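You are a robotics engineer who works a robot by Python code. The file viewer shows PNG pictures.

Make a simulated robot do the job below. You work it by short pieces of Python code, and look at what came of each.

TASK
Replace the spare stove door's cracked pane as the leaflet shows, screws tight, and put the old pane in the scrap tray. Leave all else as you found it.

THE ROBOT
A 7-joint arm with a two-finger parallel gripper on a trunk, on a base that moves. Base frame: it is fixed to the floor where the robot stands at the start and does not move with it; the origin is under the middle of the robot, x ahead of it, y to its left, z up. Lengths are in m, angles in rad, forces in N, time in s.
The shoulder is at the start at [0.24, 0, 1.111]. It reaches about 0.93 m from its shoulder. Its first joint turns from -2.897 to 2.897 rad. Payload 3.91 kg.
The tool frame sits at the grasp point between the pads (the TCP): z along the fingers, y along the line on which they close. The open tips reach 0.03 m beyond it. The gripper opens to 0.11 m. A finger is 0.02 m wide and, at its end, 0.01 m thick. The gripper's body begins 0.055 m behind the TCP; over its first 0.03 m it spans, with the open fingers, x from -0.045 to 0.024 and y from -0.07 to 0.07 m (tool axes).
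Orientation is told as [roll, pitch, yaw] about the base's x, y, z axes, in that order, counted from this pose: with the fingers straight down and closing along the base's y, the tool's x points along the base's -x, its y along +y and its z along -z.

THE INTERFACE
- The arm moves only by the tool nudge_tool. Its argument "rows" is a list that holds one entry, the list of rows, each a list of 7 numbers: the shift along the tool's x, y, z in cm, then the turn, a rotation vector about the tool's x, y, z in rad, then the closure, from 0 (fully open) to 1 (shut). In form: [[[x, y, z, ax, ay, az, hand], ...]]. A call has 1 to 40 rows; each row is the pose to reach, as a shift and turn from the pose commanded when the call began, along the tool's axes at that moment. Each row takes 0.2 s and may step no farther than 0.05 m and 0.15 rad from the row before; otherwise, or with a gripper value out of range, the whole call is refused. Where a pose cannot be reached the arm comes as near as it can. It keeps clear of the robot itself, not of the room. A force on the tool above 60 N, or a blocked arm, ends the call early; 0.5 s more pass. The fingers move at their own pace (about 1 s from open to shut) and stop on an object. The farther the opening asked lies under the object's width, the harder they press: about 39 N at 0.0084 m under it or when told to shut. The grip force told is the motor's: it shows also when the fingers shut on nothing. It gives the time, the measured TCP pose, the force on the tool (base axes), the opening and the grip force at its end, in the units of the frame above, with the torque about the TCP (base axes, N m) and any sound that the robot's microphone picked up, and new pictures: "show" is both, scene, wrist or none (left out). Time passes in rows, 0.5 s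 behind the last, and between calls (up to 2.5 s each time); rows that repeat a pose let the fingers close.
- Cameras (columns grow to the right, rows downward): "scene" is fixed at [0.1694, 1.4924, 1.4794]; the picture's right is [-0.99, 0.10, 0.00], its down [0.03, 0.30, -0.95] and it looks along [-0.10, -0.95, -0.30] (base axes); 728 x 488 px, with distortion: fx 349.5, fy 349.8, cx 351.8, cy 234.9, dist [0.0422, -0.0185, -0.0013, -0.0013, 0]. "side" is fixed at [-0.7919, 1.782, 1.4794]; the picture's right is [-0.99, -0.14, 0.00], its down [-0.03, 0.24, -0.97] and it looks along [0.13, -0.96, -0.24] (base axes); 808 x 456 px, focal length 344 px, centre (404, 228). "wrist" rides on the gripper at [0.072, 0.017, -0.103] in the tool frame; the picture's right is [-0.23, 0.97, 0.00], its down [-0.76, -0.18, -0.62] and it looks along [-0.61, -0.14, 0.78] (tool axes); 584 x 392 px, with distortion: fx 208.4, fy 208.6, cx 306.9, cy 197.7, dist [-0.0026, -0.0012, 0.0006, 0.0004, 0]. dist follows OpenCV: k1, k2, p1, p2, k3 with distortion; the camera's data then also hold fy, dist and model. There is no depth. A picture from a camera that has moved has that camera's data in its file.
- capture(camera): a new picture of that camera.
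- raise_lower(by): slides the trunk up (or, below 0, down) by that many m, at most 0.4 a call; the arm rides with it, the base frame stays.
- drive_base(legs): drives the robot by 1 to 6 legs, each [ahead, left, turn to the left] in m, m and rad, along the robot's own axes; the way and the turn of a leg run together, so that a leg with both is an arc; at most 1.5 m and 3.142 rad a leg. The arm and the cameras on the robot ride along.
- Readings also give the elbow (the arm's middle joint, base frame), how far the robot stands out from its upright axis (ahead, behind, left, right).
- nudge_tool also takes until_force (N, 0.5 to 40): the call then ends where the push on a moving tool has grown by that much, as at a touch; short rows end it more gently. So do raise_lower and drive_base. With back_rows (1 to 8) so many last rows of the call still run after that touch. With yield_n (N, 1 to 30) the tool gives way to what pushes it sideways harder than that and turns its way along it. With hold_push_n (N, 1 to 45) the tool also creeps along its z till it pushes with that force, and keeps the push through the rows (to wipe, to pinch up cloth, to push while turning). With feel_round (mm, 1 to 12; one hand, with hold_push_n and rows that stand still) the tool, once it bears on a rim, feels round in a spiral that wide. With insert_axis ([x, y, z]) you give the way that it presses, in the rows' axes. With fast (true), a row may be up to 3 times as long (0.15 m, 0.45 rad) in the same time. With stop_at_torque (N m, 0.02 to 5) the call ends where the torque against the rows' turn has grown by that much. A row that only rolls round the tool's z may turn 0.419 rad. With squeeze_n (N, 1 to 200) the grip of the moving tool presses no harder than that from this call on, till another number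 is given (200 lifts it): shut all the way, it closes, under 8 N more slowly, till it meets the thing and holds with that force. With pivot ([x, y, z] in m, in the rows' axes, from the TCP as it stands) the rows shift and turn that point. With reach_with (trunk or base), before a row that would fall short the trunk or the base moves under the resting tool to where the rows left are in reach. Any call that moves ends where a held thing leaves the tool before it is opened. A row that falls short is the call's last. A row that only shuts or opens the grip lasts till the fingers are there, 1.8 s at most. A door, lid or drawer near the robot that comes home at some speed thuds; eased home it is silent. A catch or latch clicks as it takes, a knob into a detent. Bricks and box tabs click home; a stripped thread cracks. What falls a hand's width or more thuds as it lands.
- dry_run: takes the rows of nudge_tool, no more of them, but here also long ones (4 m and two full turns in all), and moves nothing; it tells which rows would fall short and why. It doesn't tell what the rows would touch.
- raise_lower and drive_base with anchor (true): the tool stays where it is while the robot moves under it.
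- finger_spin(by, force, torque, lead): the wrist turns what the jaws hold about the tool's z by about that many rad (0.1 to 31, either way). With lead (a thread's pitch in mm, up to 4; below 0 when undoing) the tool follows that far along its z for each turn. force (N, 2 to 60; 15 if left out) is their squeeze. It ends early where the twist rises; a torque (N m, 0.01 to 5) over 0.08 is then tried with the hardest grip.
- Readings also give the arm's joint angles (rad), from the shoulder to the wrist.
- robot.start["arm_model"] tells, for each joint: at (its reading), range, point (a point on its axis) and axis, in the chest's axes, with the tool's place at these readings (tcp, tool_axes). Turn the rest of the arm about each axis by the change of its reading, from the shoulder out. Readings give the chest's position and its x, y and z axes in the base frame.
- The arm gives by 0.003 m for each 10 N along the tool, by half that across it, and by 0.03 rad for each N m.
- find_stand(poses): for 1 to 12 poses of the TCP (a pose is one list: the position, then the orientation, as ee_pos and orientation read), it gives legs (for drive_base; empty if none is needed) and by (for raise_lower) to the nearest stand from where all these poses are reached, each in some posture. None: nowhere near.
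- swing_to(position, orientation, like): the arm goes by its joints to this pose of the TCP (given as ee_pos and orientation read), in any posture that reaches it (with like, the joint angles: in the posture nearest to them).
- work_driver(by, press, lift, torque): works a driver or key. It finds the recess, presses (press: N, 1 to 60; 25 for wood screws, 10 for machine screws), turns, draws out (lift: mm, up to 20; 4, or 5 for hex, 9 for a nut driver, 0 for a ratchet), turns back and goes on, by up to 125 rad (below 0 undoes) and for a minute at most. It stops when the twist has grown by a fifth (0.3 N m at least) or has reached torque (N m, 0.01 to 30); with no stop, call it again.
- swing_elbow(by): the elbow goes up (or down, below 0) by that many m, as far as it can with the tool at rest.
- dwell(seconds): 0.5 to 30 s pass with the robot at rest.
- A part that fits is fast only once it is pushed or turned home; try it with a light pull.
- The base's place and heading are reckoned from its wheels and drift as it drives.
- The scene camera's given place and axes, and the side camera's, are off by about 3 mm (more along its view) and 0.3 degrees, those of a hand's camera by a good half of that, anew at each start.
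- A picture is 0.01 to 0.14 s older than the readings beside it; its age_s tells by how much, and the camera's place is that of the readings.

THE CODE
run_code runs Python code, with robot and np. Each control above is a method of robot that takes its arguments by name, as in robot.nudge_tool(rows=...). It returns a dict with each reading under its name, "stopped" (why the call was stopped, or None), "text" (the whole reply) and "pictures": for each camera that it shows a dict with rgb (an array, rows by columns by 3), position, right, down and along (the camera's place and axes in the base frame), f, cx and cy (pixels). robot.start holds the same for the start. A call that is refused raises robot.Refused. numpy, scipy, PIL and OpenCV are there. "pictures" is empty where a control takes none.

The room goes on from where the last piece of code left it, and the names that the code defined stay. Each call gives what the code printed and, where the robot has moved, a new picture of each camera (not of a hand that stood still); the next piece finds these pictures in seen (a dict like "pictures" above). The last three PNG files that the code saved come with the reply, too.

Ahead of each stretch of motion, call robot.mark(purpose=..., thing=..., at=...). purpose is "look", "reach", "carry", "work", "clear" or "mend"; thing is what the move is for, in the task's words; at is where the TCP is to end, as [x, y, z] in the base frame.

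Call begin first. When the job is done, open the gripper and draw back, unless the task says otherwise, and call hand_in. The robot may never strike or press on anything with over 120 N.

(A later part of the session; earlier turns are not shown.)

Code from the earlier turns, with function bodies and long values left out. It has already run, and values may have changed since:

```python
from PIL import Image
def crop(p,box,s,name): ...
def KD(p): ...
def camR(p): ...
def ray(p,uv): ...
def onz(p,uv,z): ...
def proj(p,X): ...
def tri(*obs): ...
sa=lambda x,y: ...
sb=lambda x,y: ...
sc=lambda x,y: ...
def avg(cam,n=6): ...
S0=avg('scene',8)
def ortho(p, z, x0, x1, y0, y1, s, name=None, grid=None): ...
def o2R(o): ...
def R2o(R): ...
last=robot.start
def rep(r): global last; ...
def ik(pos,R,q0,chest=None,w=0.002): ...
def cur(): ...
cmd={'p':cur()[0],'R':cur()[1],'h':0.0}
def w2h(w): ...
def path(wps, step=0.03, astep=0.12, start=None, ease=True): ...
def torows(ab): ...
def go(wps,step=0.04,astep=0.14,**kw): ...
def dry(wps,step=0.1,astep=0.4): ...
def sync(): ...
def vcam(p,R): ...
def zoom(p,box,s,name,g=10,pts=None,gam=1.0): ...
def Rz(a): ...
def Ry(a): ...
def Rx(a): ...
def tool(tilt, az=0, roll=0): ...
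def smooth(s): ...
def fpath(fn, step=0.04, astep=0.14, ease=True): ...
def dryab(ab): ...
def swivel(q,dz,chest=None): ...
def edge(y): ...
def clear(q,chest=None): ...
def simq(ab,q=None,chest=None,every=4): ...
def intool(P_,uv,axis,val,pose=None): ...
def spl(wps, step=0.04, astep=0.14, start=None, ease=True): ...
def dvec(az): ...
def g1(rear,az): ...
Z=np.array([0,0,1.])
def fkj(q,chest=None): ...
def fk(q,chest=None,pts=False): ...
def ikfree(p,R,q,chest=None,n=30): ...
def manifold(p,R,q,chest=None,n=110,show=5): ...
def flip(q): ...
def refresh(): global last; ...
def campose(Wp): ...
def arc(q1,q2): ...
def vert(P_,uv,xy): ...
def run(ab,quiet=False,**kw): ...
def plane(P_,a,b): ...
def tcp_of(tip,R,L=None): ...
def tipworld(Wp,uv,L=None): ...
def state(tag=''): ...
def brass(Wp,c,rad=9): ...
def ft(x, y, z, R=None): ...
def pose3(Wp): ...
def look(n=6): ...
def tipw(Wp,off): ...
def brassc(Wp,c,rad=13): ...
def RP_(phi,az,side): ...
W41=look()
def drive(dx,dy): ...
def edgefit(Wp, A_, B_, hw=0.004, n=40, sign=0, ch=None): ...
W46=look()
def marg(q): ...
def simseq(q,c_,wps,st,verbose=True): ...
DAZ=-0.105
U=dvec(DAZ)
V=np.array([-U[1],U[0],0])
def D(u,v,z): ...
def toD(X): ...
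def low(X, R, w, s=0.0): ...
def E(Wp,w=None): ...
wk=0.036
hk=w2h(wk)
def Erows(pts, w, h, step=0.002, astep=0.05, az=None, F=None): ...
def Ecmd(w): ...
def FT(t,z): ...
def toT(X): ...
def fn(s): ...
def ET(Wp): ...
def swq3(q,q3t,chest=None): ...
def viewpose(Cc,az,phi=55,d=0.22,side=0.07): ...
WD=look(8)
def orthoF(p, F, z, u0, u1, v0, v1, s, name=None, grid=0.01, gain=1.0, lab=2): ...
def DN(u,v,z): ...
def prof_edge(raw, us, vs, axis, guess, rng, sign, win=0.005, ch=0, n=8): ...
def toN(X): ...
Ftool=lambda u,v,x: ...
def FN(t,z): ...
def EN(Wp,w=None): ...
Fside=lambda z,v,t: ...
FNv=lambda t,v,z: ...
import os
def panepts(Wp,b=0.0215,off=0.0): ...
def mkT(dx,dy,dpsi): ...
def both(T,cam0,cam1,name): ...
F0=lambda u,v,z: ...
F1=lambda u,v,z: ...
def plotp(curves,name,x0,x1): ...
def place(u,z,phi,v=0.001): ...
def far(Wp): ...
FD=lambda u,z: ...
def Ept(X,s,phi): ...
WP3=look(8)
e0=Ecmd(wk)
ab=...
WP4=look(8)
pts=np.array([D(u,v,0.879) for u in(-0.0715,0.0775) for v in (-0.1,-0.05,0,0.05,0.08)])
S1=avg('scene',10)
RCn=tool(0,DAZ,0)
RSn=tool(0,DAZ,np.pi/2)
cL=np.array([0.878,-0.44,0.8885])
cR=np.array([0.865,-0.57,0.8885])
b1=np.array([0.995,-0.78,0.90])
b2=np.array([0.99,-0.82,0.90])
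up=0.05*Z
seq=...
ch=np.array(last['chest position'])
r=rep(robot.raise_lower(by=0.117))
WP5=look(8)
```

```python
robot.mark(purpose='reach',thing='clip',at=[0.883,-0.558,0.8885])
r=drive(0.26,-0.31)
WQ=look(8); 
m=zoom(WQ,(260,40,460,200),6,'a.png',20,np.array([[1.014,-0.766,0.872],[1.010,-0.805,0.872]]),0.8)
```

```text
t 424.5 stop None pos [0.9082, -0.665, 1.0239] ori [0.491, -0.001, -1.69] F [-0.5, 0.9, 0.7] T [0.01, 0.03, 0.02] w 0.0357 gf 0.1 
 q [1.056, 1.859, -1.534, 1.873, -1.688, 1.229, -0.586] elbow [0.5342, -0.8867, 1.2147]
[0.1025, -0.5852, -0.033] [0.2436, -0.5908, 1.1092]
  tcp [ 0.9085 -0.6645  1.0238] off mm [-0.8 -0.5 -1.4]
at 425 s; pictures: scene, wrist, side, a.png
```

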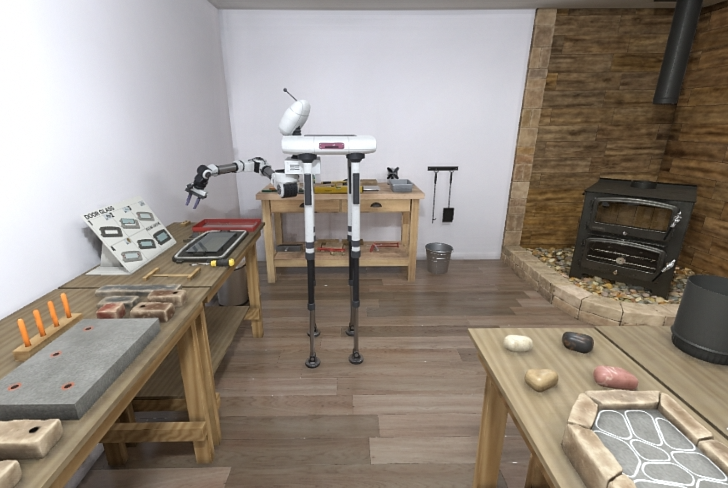

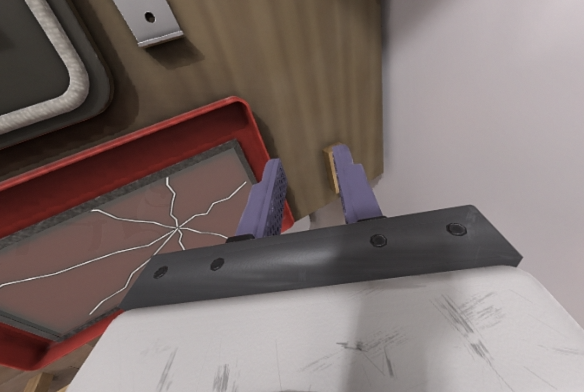

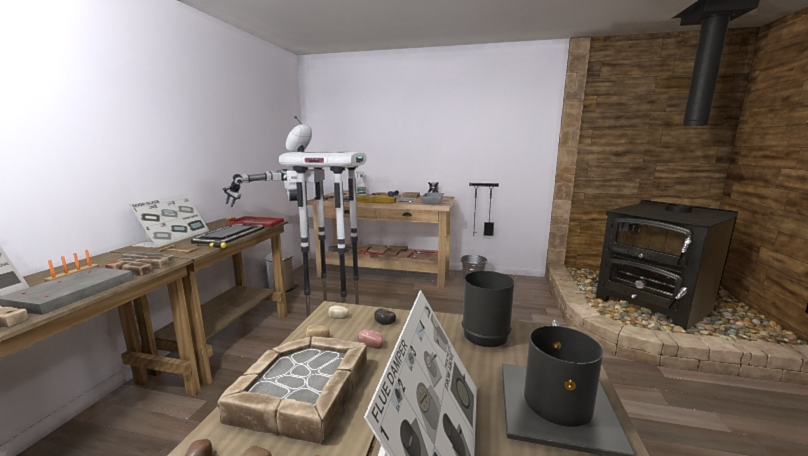

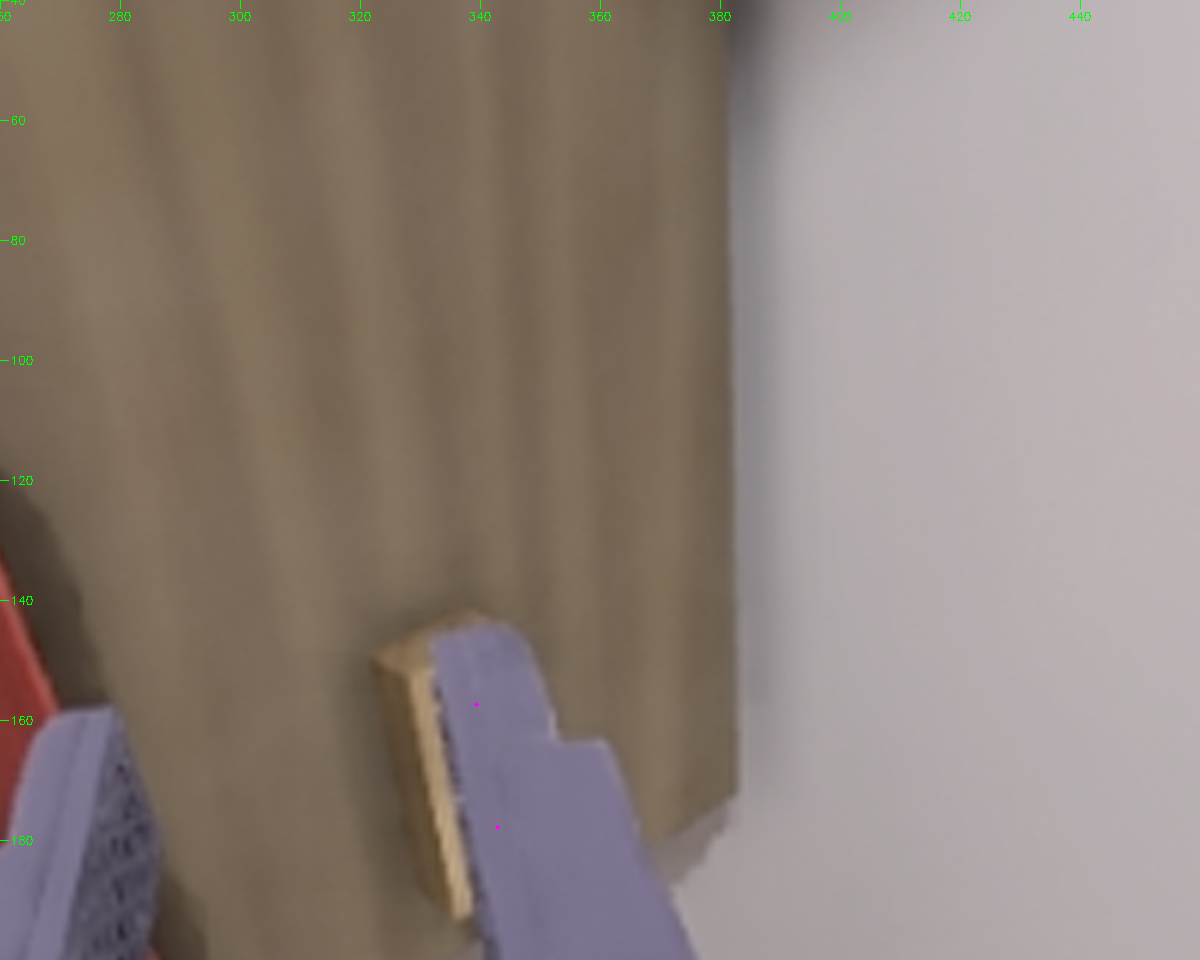

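```python
orthoF(WQ,D,0.8545,0.13,0.21,-0.23,-0.14,9000,'a.png',gain=1.0)
a=[]
for Wp in (W41,W46):
    zoom(Wp,(230,100,390,240),5,'t.png',20,None,0.7); a.append(np.array(Image.open('t.png'))); print(Wp['tcp'],Wp['cmd'])
os.remove('t.png'); Image.fromarray(np.hstack(a)).save('b.png')
```

```text
[ 0.7114 -0.5413  0.9176] [ 0.7122 -0.5409  0.9181]
[ 0.7517 -0.1547  0.9168] [ 0.7515 -0.1552  0.9162]
at 425 s; pictures: a.png, b.png
```

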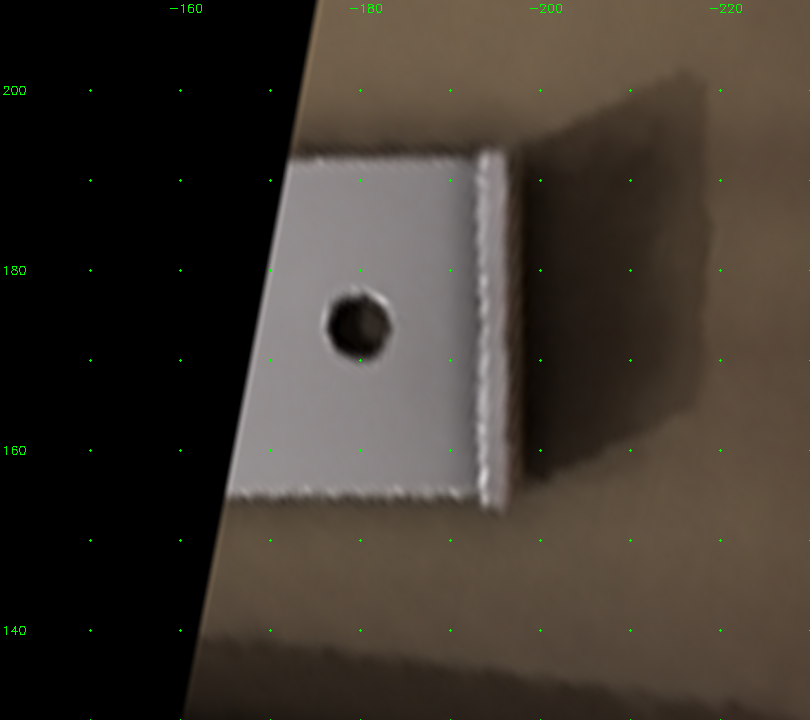

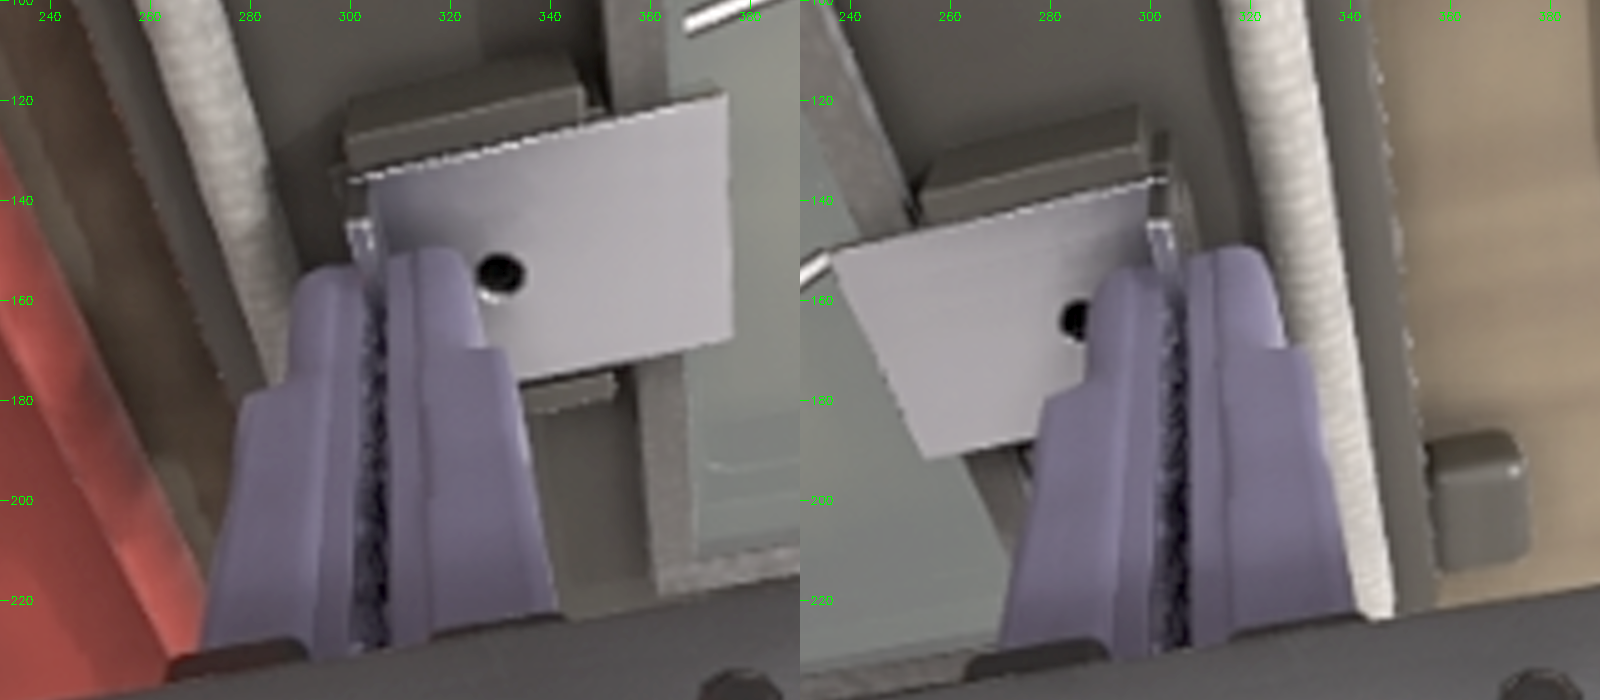

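```python
hc=w2h(0.017)
tabR=D(0.1738,-0.1962,0.8895)
ab=spl([(tabR+np.array([0.002,-0.012,0.06]),RCn,hc),(tabR+0.02*Z,RCn,hc)],step=0.03,astep=0.14)
ab+=path([(tabR,RCn,hc,0.007)],start=ab[-1])
simq(ab,every=0); dryab(ab)
robot.mark(purpose='reach',thing='clip',at=[float(x) for x in tabR])
r=run(ab)
WC1=look(6); print(toD(WC1['tcp']))
m=zoom(WC1,(230,100,390,240),6,'a.png',20,None,0.7)
```

```text
17 [ 0.73  1.66 -1.69  1.64 -1.49  1.45 -2.16] 0.0 elbow [ 0.628 -0.816  1.137] clr 0.165
min clr 0.165
18 rows: every row is in reach
t 428.5 stop None pos [0.8834, -0.5679, 0.8888] ori [0.004, 0.004, -0.096] F [-0.2, 0.1, -0.6] T [-0.03, 0.01, -0.01] w 0.0169 gf 0.0 
 q [0.73, 1.667, -1.7, 1.644, -1.482, 1.433, -2.175] elbow [0.6276, -0.8196, 1.1406]
  | joints allow a turn about the tool's z of: [5.411, -0.698]
  cmd [ 0.8843 -0.5643  0.8895] err mm [-0.9 -3.6 -0.7] rot [0.004 0.004 0.009]
  tcp [ 0.8834 -0.5671  0.8888] off mm [-0.9 -2.7 -0.7]
[ 0.1732 -0.199   0.8888]
at 429 s; pictures: scene, wrist, side, a.png
```

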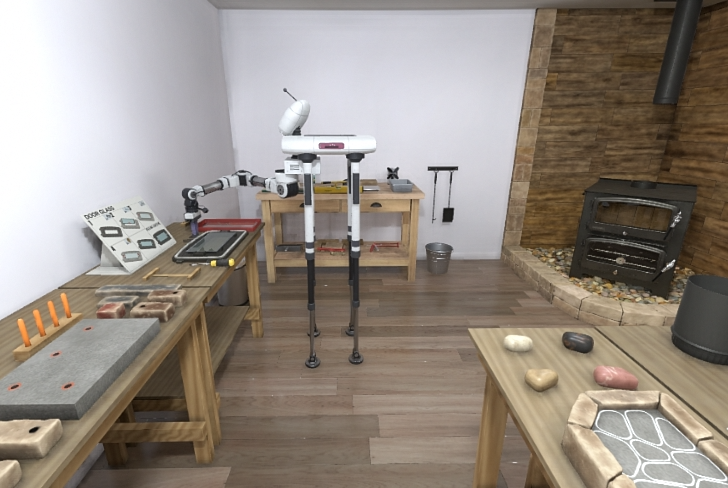

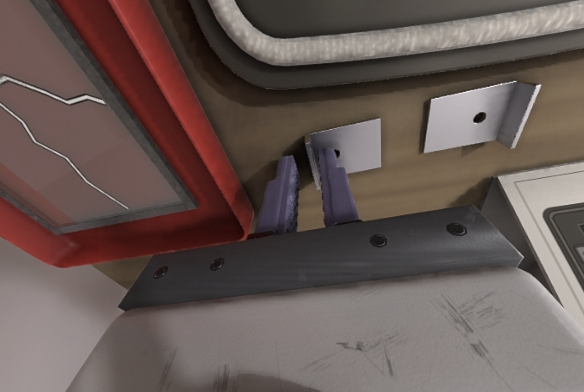

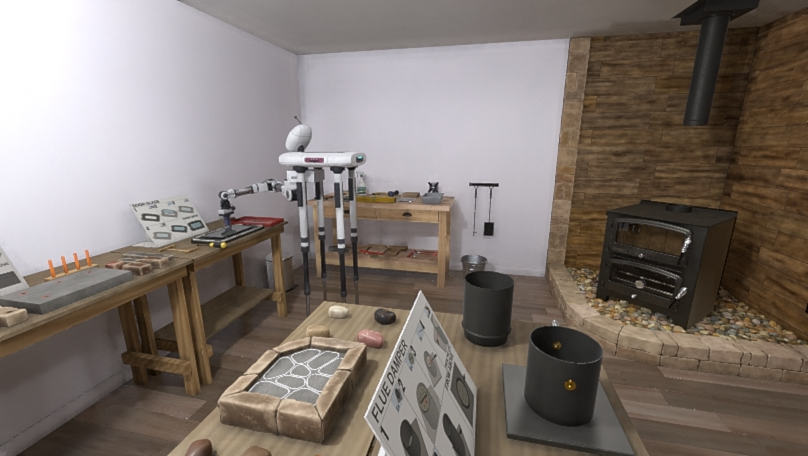

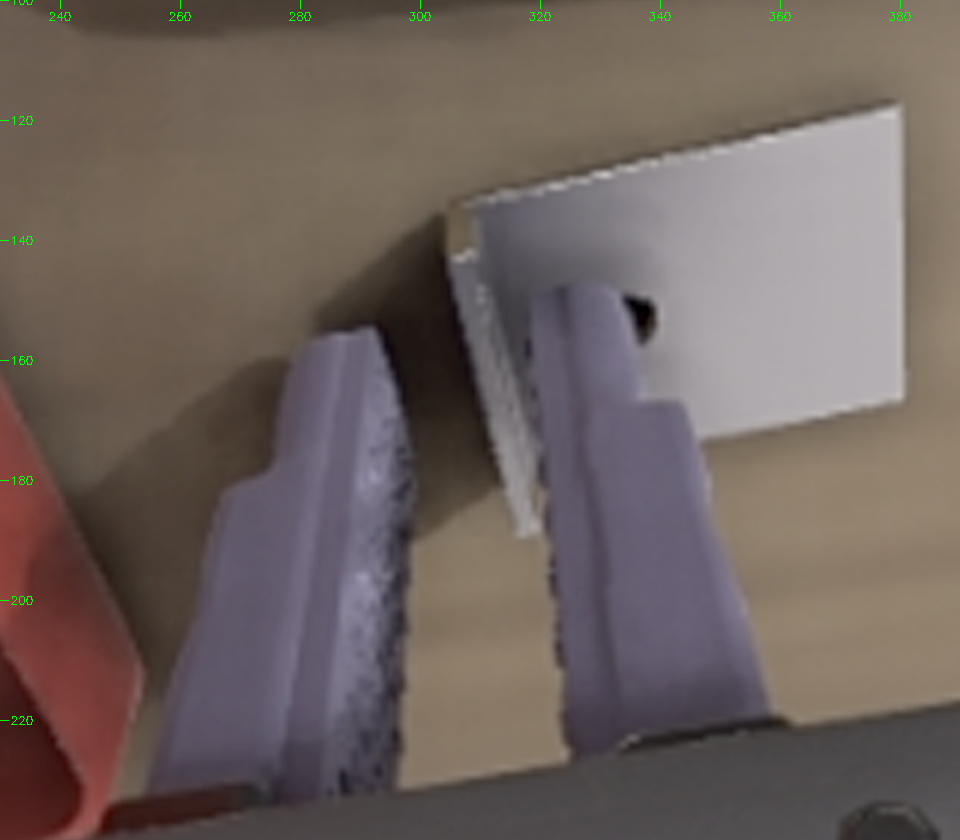

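```python
def darkc(Wp,X,z,F=None,rad=0.006,s=10000):
    F=F or D
    raw,us,vs=orthoF(Wp,F,z,X[0]-rad,X[0]+rad,X[1]-rad,X[1]+rad,s); g=raw.mean(2); bg=np.median(g); m=g<(g.min()+bg)/2
    return np.array([us[np.nonzero(m)[0]].mean(),vs[np.nonzero(m)[1]].mean(),2*np.sqrt(m.sum()/np.pi)/s])
hL=darkc(WC1,toD(onz(WC1,(480,117),0.8545)),0.8545); print('left clip hole',hL)
pg=tabR+0.003*V-0.0005*U
r=run([(pg,RCn,hc),(pg,RCn,1.0)],squeeze_n=25)
WC2=look(6); print(toD(WC2['tcp']))
assert 0.0005<r['grip_width']<0.005
pm=D(0.04,-0.2025,0.955)
robot.mark(purpose='carry',thing='clip',at=[float(x) for x in D(0.002,-0.2025,0.917)])
r=run(spl([(pg+0.035*Z-0.002*U,RCn,1),(D(0.13,-0.198,0.955),RCn,1),(pm,RCn,1)],step=0.025))
WC3=look(8); print(toD(WC3['tcp']))
orthoF(WC3,D,0.8795,-0.09,0.09,-0.24,-0.04,6000,'a.png',gain=1.6)
m=zoom(WC3,(230,100,390,240),5,'b.png',20,None,0.7)
```

```text
left clip hole [ 0.1676 -0.0829  0.0069]
t 429.6 stop None pos [0.8829, -0.5621, 0.8882] ori [0.004, 0.004, -0.096] F [-0.2, 1.5, -0.5] T [0.0, 0.01, 0.0] w 0.0021 gf 27.8 
 q [0.724, 1.667, -1.7, 1.648, -1.482, 1.433, -2.166] elbow [0.6274, -0.8173, 1.1403]
  | joints allow a turn about the tool's z of: [5.411, -0.698]
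  cmd [ 0.8841 -0.5613  0.8895] err mm [-1.2 -0.8 -1.3] rot [0.004 0.004 0.009]
  tcp [ 0.8826 -0.5621  0.8888] off mm [-1.5 -0.8 -0.7]
[ 0.1719 -0.1942  0.8888]
t 431.8 stop None pos [0.7503, -0.5591, 0.9521] ori [0.004, 0.002, -0.096] F [-0.8, -0.3, -0.8] T [-0.01, -0.02, 0.0] w 0.0021 gf 23.8 
 q [0.958, 1.785, -1.553, 2.128, -1.377, 1.47, -1.915] elbow [0.5631, -0.8684, 1.1856]
  | joints allow a turn about the tool's z of: [4.887, -1.047]
  cmd [ 0.7506 -0.5566  0.955 ] err mm [-0.3 -2.5 -2.9] rot [0.004 0.002 0.009]
  tcp [ 0.7499 -0.5591  0.9526] off mm [-0.6 -2.6 -2.4]
[ 0.0397 -0.2051  0.9526]
at 432 s; pictures: scene, wrist, side, a.png, b.png
```

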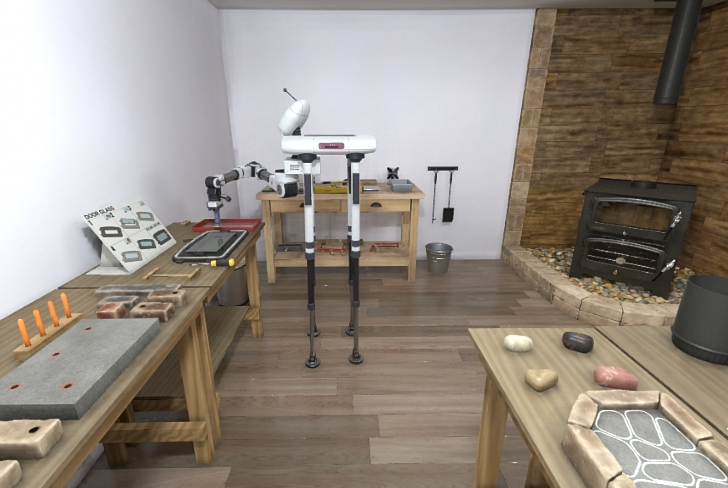

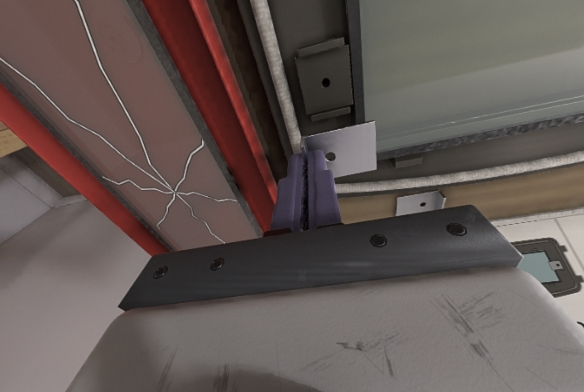

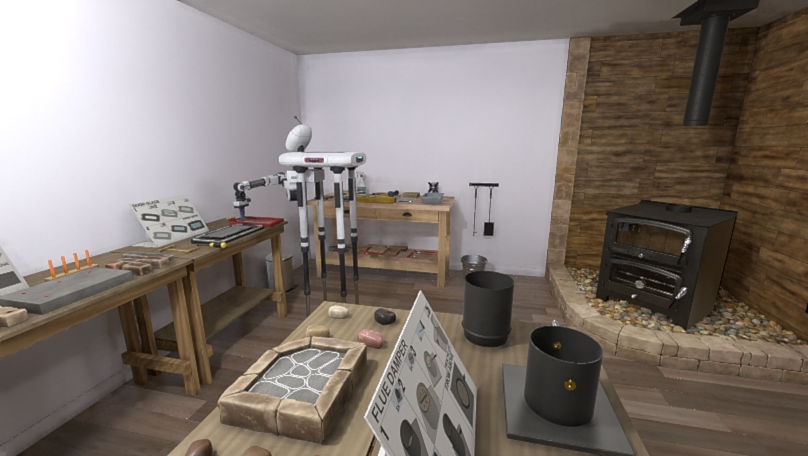

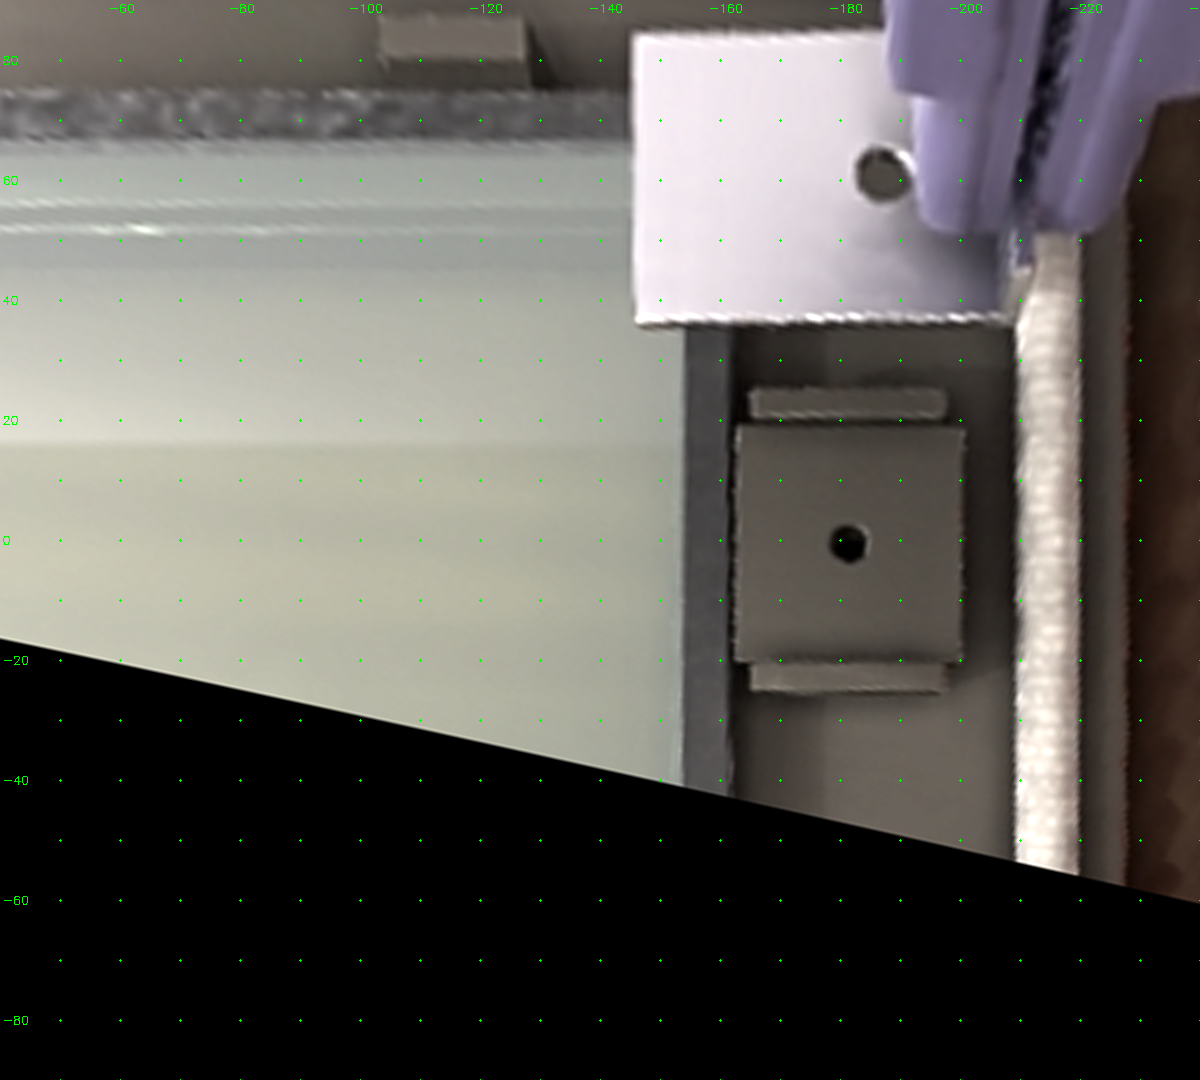

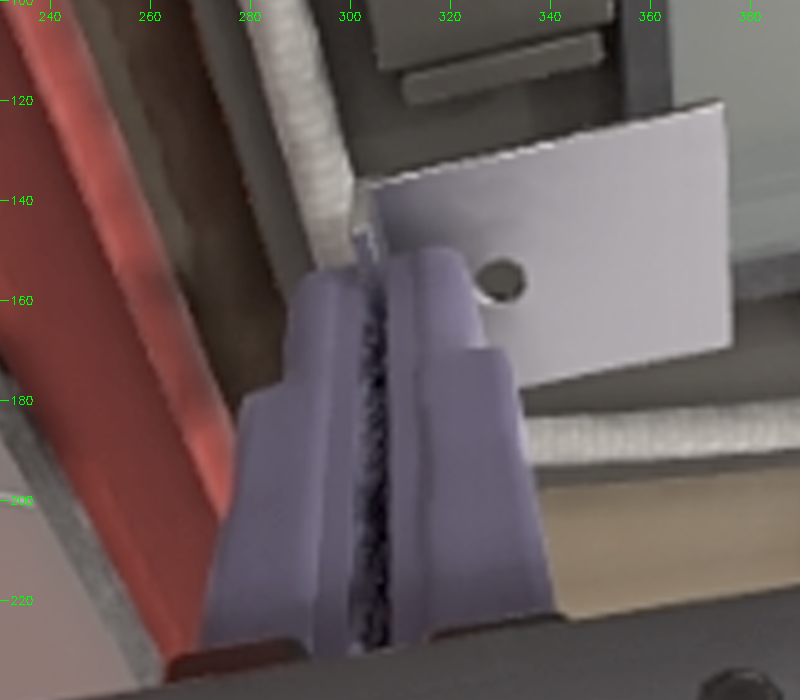

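```python
hRb=darkc(WC3,(-0.0005,-0.1815),0.8795); print(hRb)
def Ft(Wp): return lambda x,y,z: Wp['tcp']+Wp['R']@np.array([x,y,z])
def cliphole(Wp,g,zt):
    raw,us,vs=orthoF(Wp,Ft(Wp),zt,-0.03,0.03,min(g,3.3*g),max(g,3.3*g),10000)
    a=sorted([1.6*g,2.7*g]); sg=np.sign(g)
    k1,_=prof_edge(raw,us,vs,0,lambda v:0.019,a,-1,0.003); k2,_=prof_edge(raw,us,vs,0,lambda v:-0.019,a,1,0.003)
    k3,_=prof_edge(raw,us,vs,1,lambda u:sg*0.0485,(-0.012,0.012),-sg,0.003)
    return np.polyval(k1,2.1*g),np.polyval(k2,2.1*g),k3[1],k1[0],k2[0],k3[0]
print(np.round(cliphole(WC3,0.0165,0.0343),4),np.round(cliphole(W41,0.0165,0.0350),4))
ch=intool(WC3,(330.0,156.3),2,0.0343); print(ch, intool(W41,(329.8,155.4),2,0.035))
RC3=Rz(-0.017)@RCn
Ract=Rz(-0.017)@WC3['R']; off=WC3['tcp']-cmd['p']
pseat=D(hRb[0],hRb[1],0.882)-Ract@ch; print(toD(pseat))
ph=pseat+0.007*Z-off*np.array([1,0.6,0.8])
r=run(spl([(ph+0.008*Z+0.004*U,RC3,1),(ph,RC3,1)],step=0.012))
WC4=look(8); print(toD(WC4['tcp']),toD(WC4['tcp']+WC4['R']@ch))
orthoF(WC4,D,0.883,-0.05,0.05,-0.23,-0.13,9000,'a.png',gain=1.6,grid=0.005);
```

```text
[-0.0007 -0.1813  0.0059]
[ 0.0181 -0.0194  0.0499 -0.0125 -0.0053  0.0079] [ 0.0189 -0.0189  0.0503 -0.0067 -0.0003 -0.0053]
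[-0.0008  0.0173  0.0343] [-0.0004  0.0173  0.035 ]
[-0.0016 -0.1987  0.9162]
t 433.5 stop None pos [0.7091, -0.5505, 0.9229] ori [0.003, 0.0, -0.115] F [-0.9, 0.4, 0.1] T [0.01, -0.01, 0.0] w 0.0021 gf 23.3 
 q [0.981, 1.766, -1.604, 2.267, -1.442, 1.419, -1.787] elbow [0.558, -0.8783, 1.1774]
  | joints allow a turn about the tool's z of: [4.887, -1.222]
  cmd [ 0.7102 -0.5469  0.9252] err mm [-1.1 -3.6 -2.3] rot [ 0.003 -0.     0.007]
  tcp [ 0.7086 -0.5504  0.9238] off mm [-1.6 -3.5 -1.4]
[-0.0024 -0.2007  0.9238] [-0.0014 -0.1833  0.8895]
at 433 s; pictures: scene, wrist, side, a.png
```

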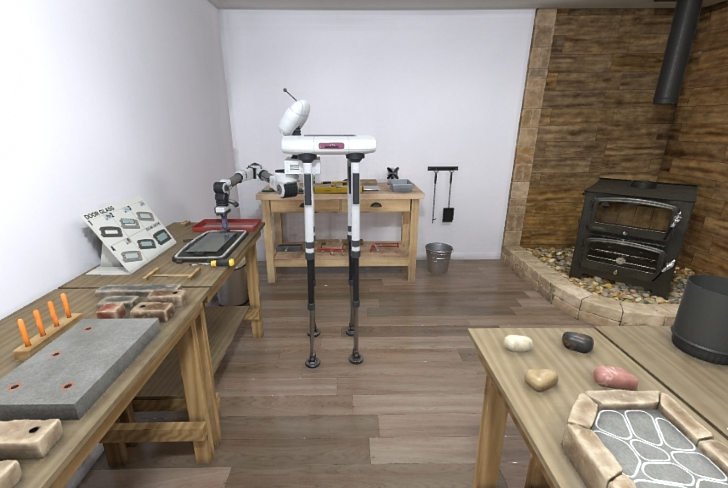

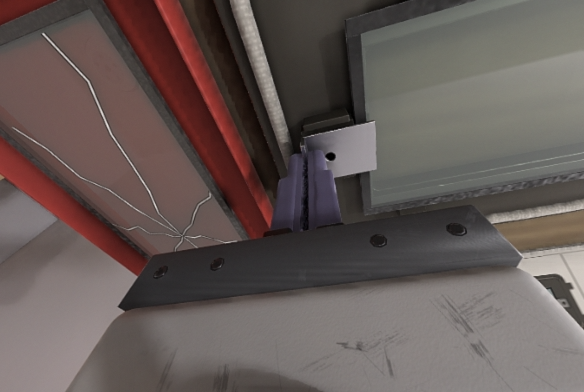

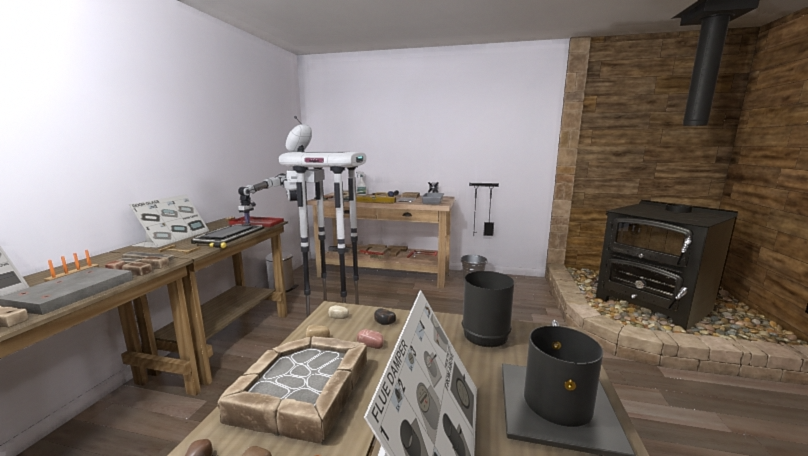

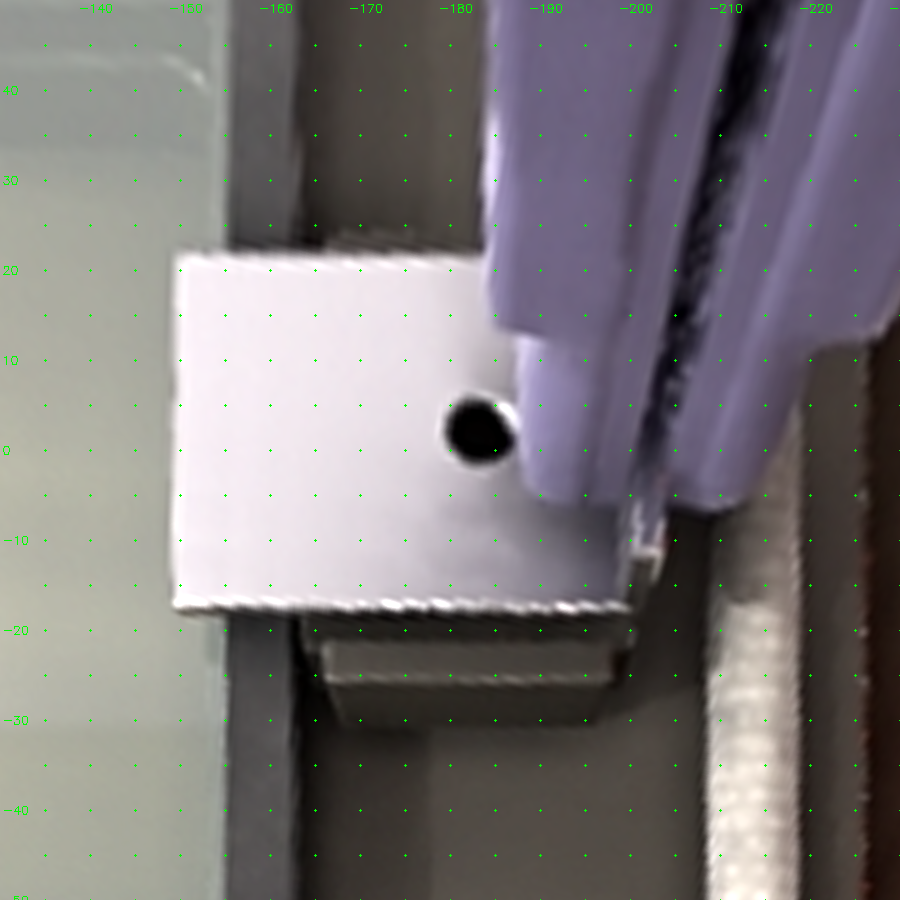

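```python
p1=cmd['p']+0.0003*U+0.0009*V-0.003*Z; p2=p1-0.0050*Z
r=run(path([(p1,RC3,1,0.003),(p2,RC3,1,0.0015)]),until_force=4)
WC5=look(8); print(toD(WC5['tcp']),toD(WC5['tcp']+WC5['R']@ch))
a=[]
for Wp in (W41,WC5):
    zoom(Wp,(270,100,390,200),7,'t.png',10,None,0.6); a.append(np.array(Image.open('t.png')))
os.remove('t.png'); Image.fromarray(np.hstack(a)).save('b.png')
orthoF(WC5,D,0.8825,-0.05,0.05,-0.23,-0.13,9000,'a.png',gain=1.6,grid=0.005);
```

```text
t 434.6 stop stopped in row 3: the force on the tool changed by as much as was asked; the commanded pose now lies on the row's line, as far along as the tool got pos [0.7104, -0.5504, 0.9224] ori [0.003, 0.0, -0.113] F [0.1, -0.5, 0.4] T [-0.03, 0.0, -0.01] w 0.0021 gf 23.4 
 q [0.981, 1.763, -1.609, 2.264, -1.447, 1.415, -1.789] elbow [0.56, -0.8741, 1.1777]
  | joints allow a turn about the tool's z of: [4.887, -1.222]
  | stopped in row 3: the force on the tool changed by as much as was asked; the commanded pose now lies on the row's line, as far along as the tool got
  cmd [ 0.7104 -0.5464  0.9236] err mm [-0.  -4.  -1.2] rot [ 0.003 -0.     0.009]
  tcp [ 0.7098 -0.5498  0.9223] off mm [-0.6 -3.3 -1.3]
[-0.0013 -0.2     0.9223] [-0.0003 -0.1826  0.888 ]
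at 435 s; pictures: scene, wrist, side, b.png, a.png
```

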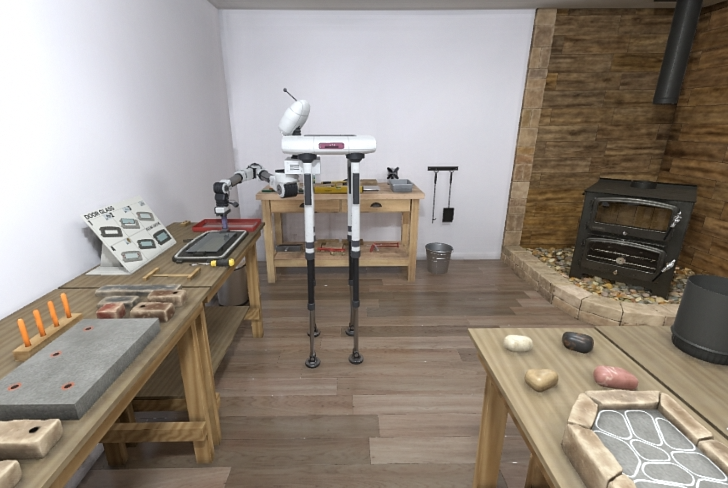

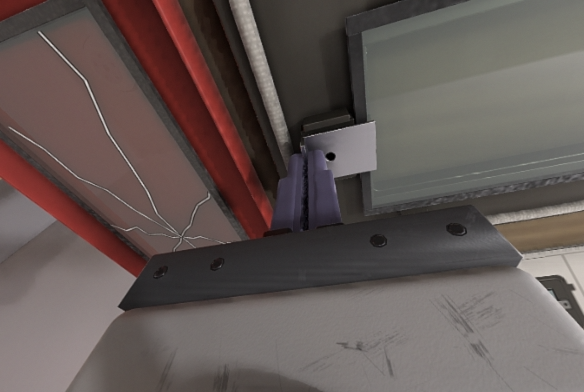

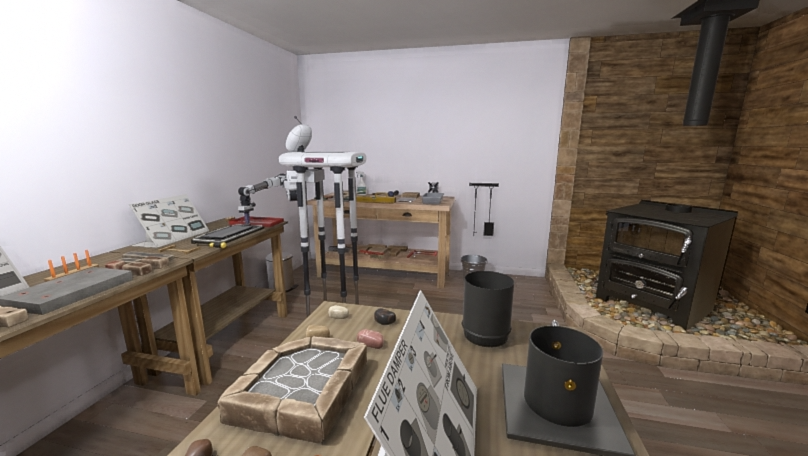

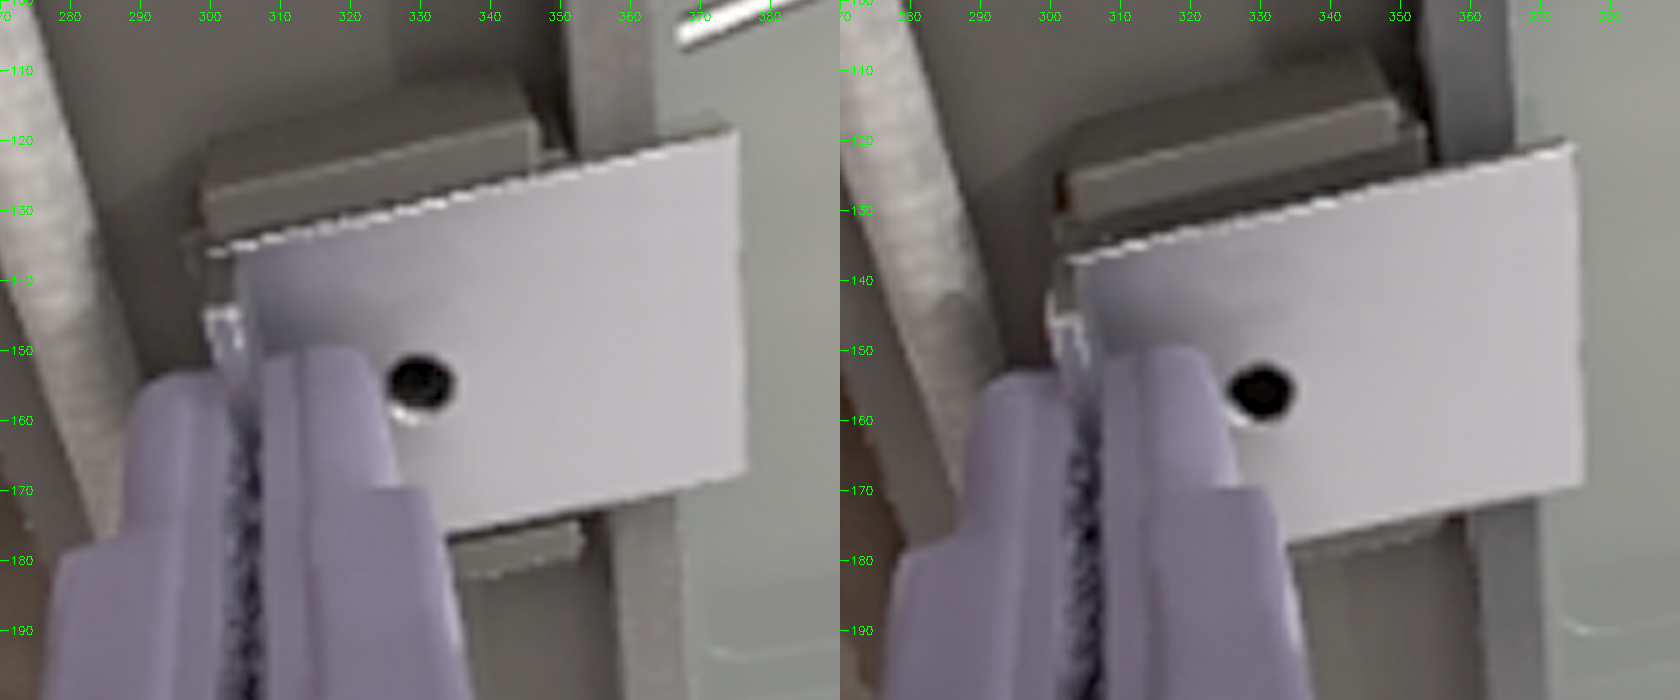

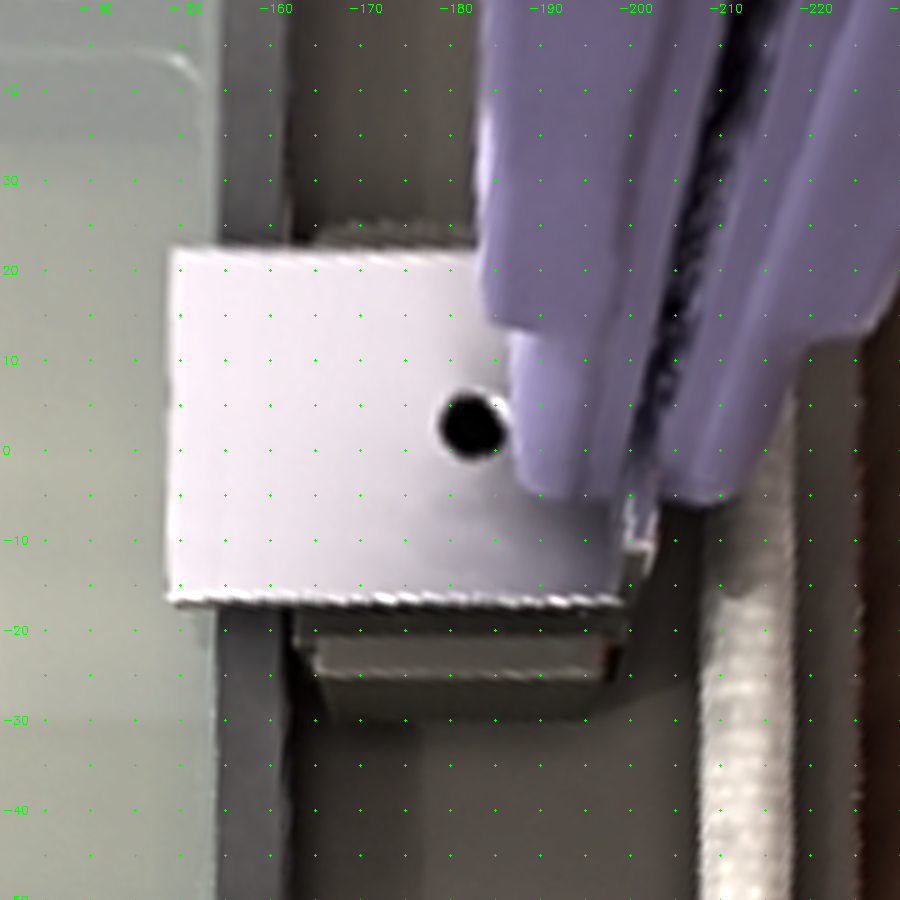

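```python
p1=cmd['p']-0.0010*U+0.0017*V-0.0003*Z; p2=p1-0.0060*Z
r=run(path([(p1,RC3,1,0.003),(p2,RC3,1,0.0012)]),until_force=4)
WC5=look(8); print(toD(WC5['tcp']),toD(WC5['tcp']+WC5['R']@ch))
def side2(A,B,box=(270,100,390,200),name='b.png',s=7,gam=0.6):
    a=[]
    for Wp in (A,B):
        zoom(Wp,box,s,'t.png',10,None,gam); a.append(np.array(Image.open('t.png')))
    os.remove('t.png'); Image.fromarray(np.hstack(a)).save(name)
side2(W41,WC5)
orthoF(WC5,D,0.8825,-0.05,0.05,-0.23,-0.13,9000,'a.png',gain=1.6,grid=0.005);
```

```text
t 436.6 stop stopped in row 6: the force on the tool changed by as much as was asked; the commanded pose now lies on the row's line, as far along as the tool got pos [0.7084, -0.5477, 0.9177] ori [0.003, 0.0, -0.113] F [-0.1, 0.3, 1.5] T [-0.02, 0.0, 0.01] w 0.0021 gf 23.9 
 q [0.97, 1.759, -1.62, 2.267, -1.456, 1.41, -1.777] elbow [0.5652, -0.876, 1.1759]
  | joints allow a turn about the tool's z of: [4.887, -1.222]
  | stopped in row 6: the force on the tool changed by as much as was asked; the commanded pose now lies on the row's line, as far along as the tool got
  cmd [ 0.7096 -0.5446  0.9177] err mm [-1.2 -3.1  0. ] rot [ 0.003 -0.     0.009]
  tcp [ 0.7083 -0.5469  0.9181] off mm [-1.3 -2.2  0.4]
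[-0.0031 -0.1973  0.9181] [-0.0021 -0.1799  0.8839]
at 437 s; pictures: scene, wrist, side, b.png, a.png
```

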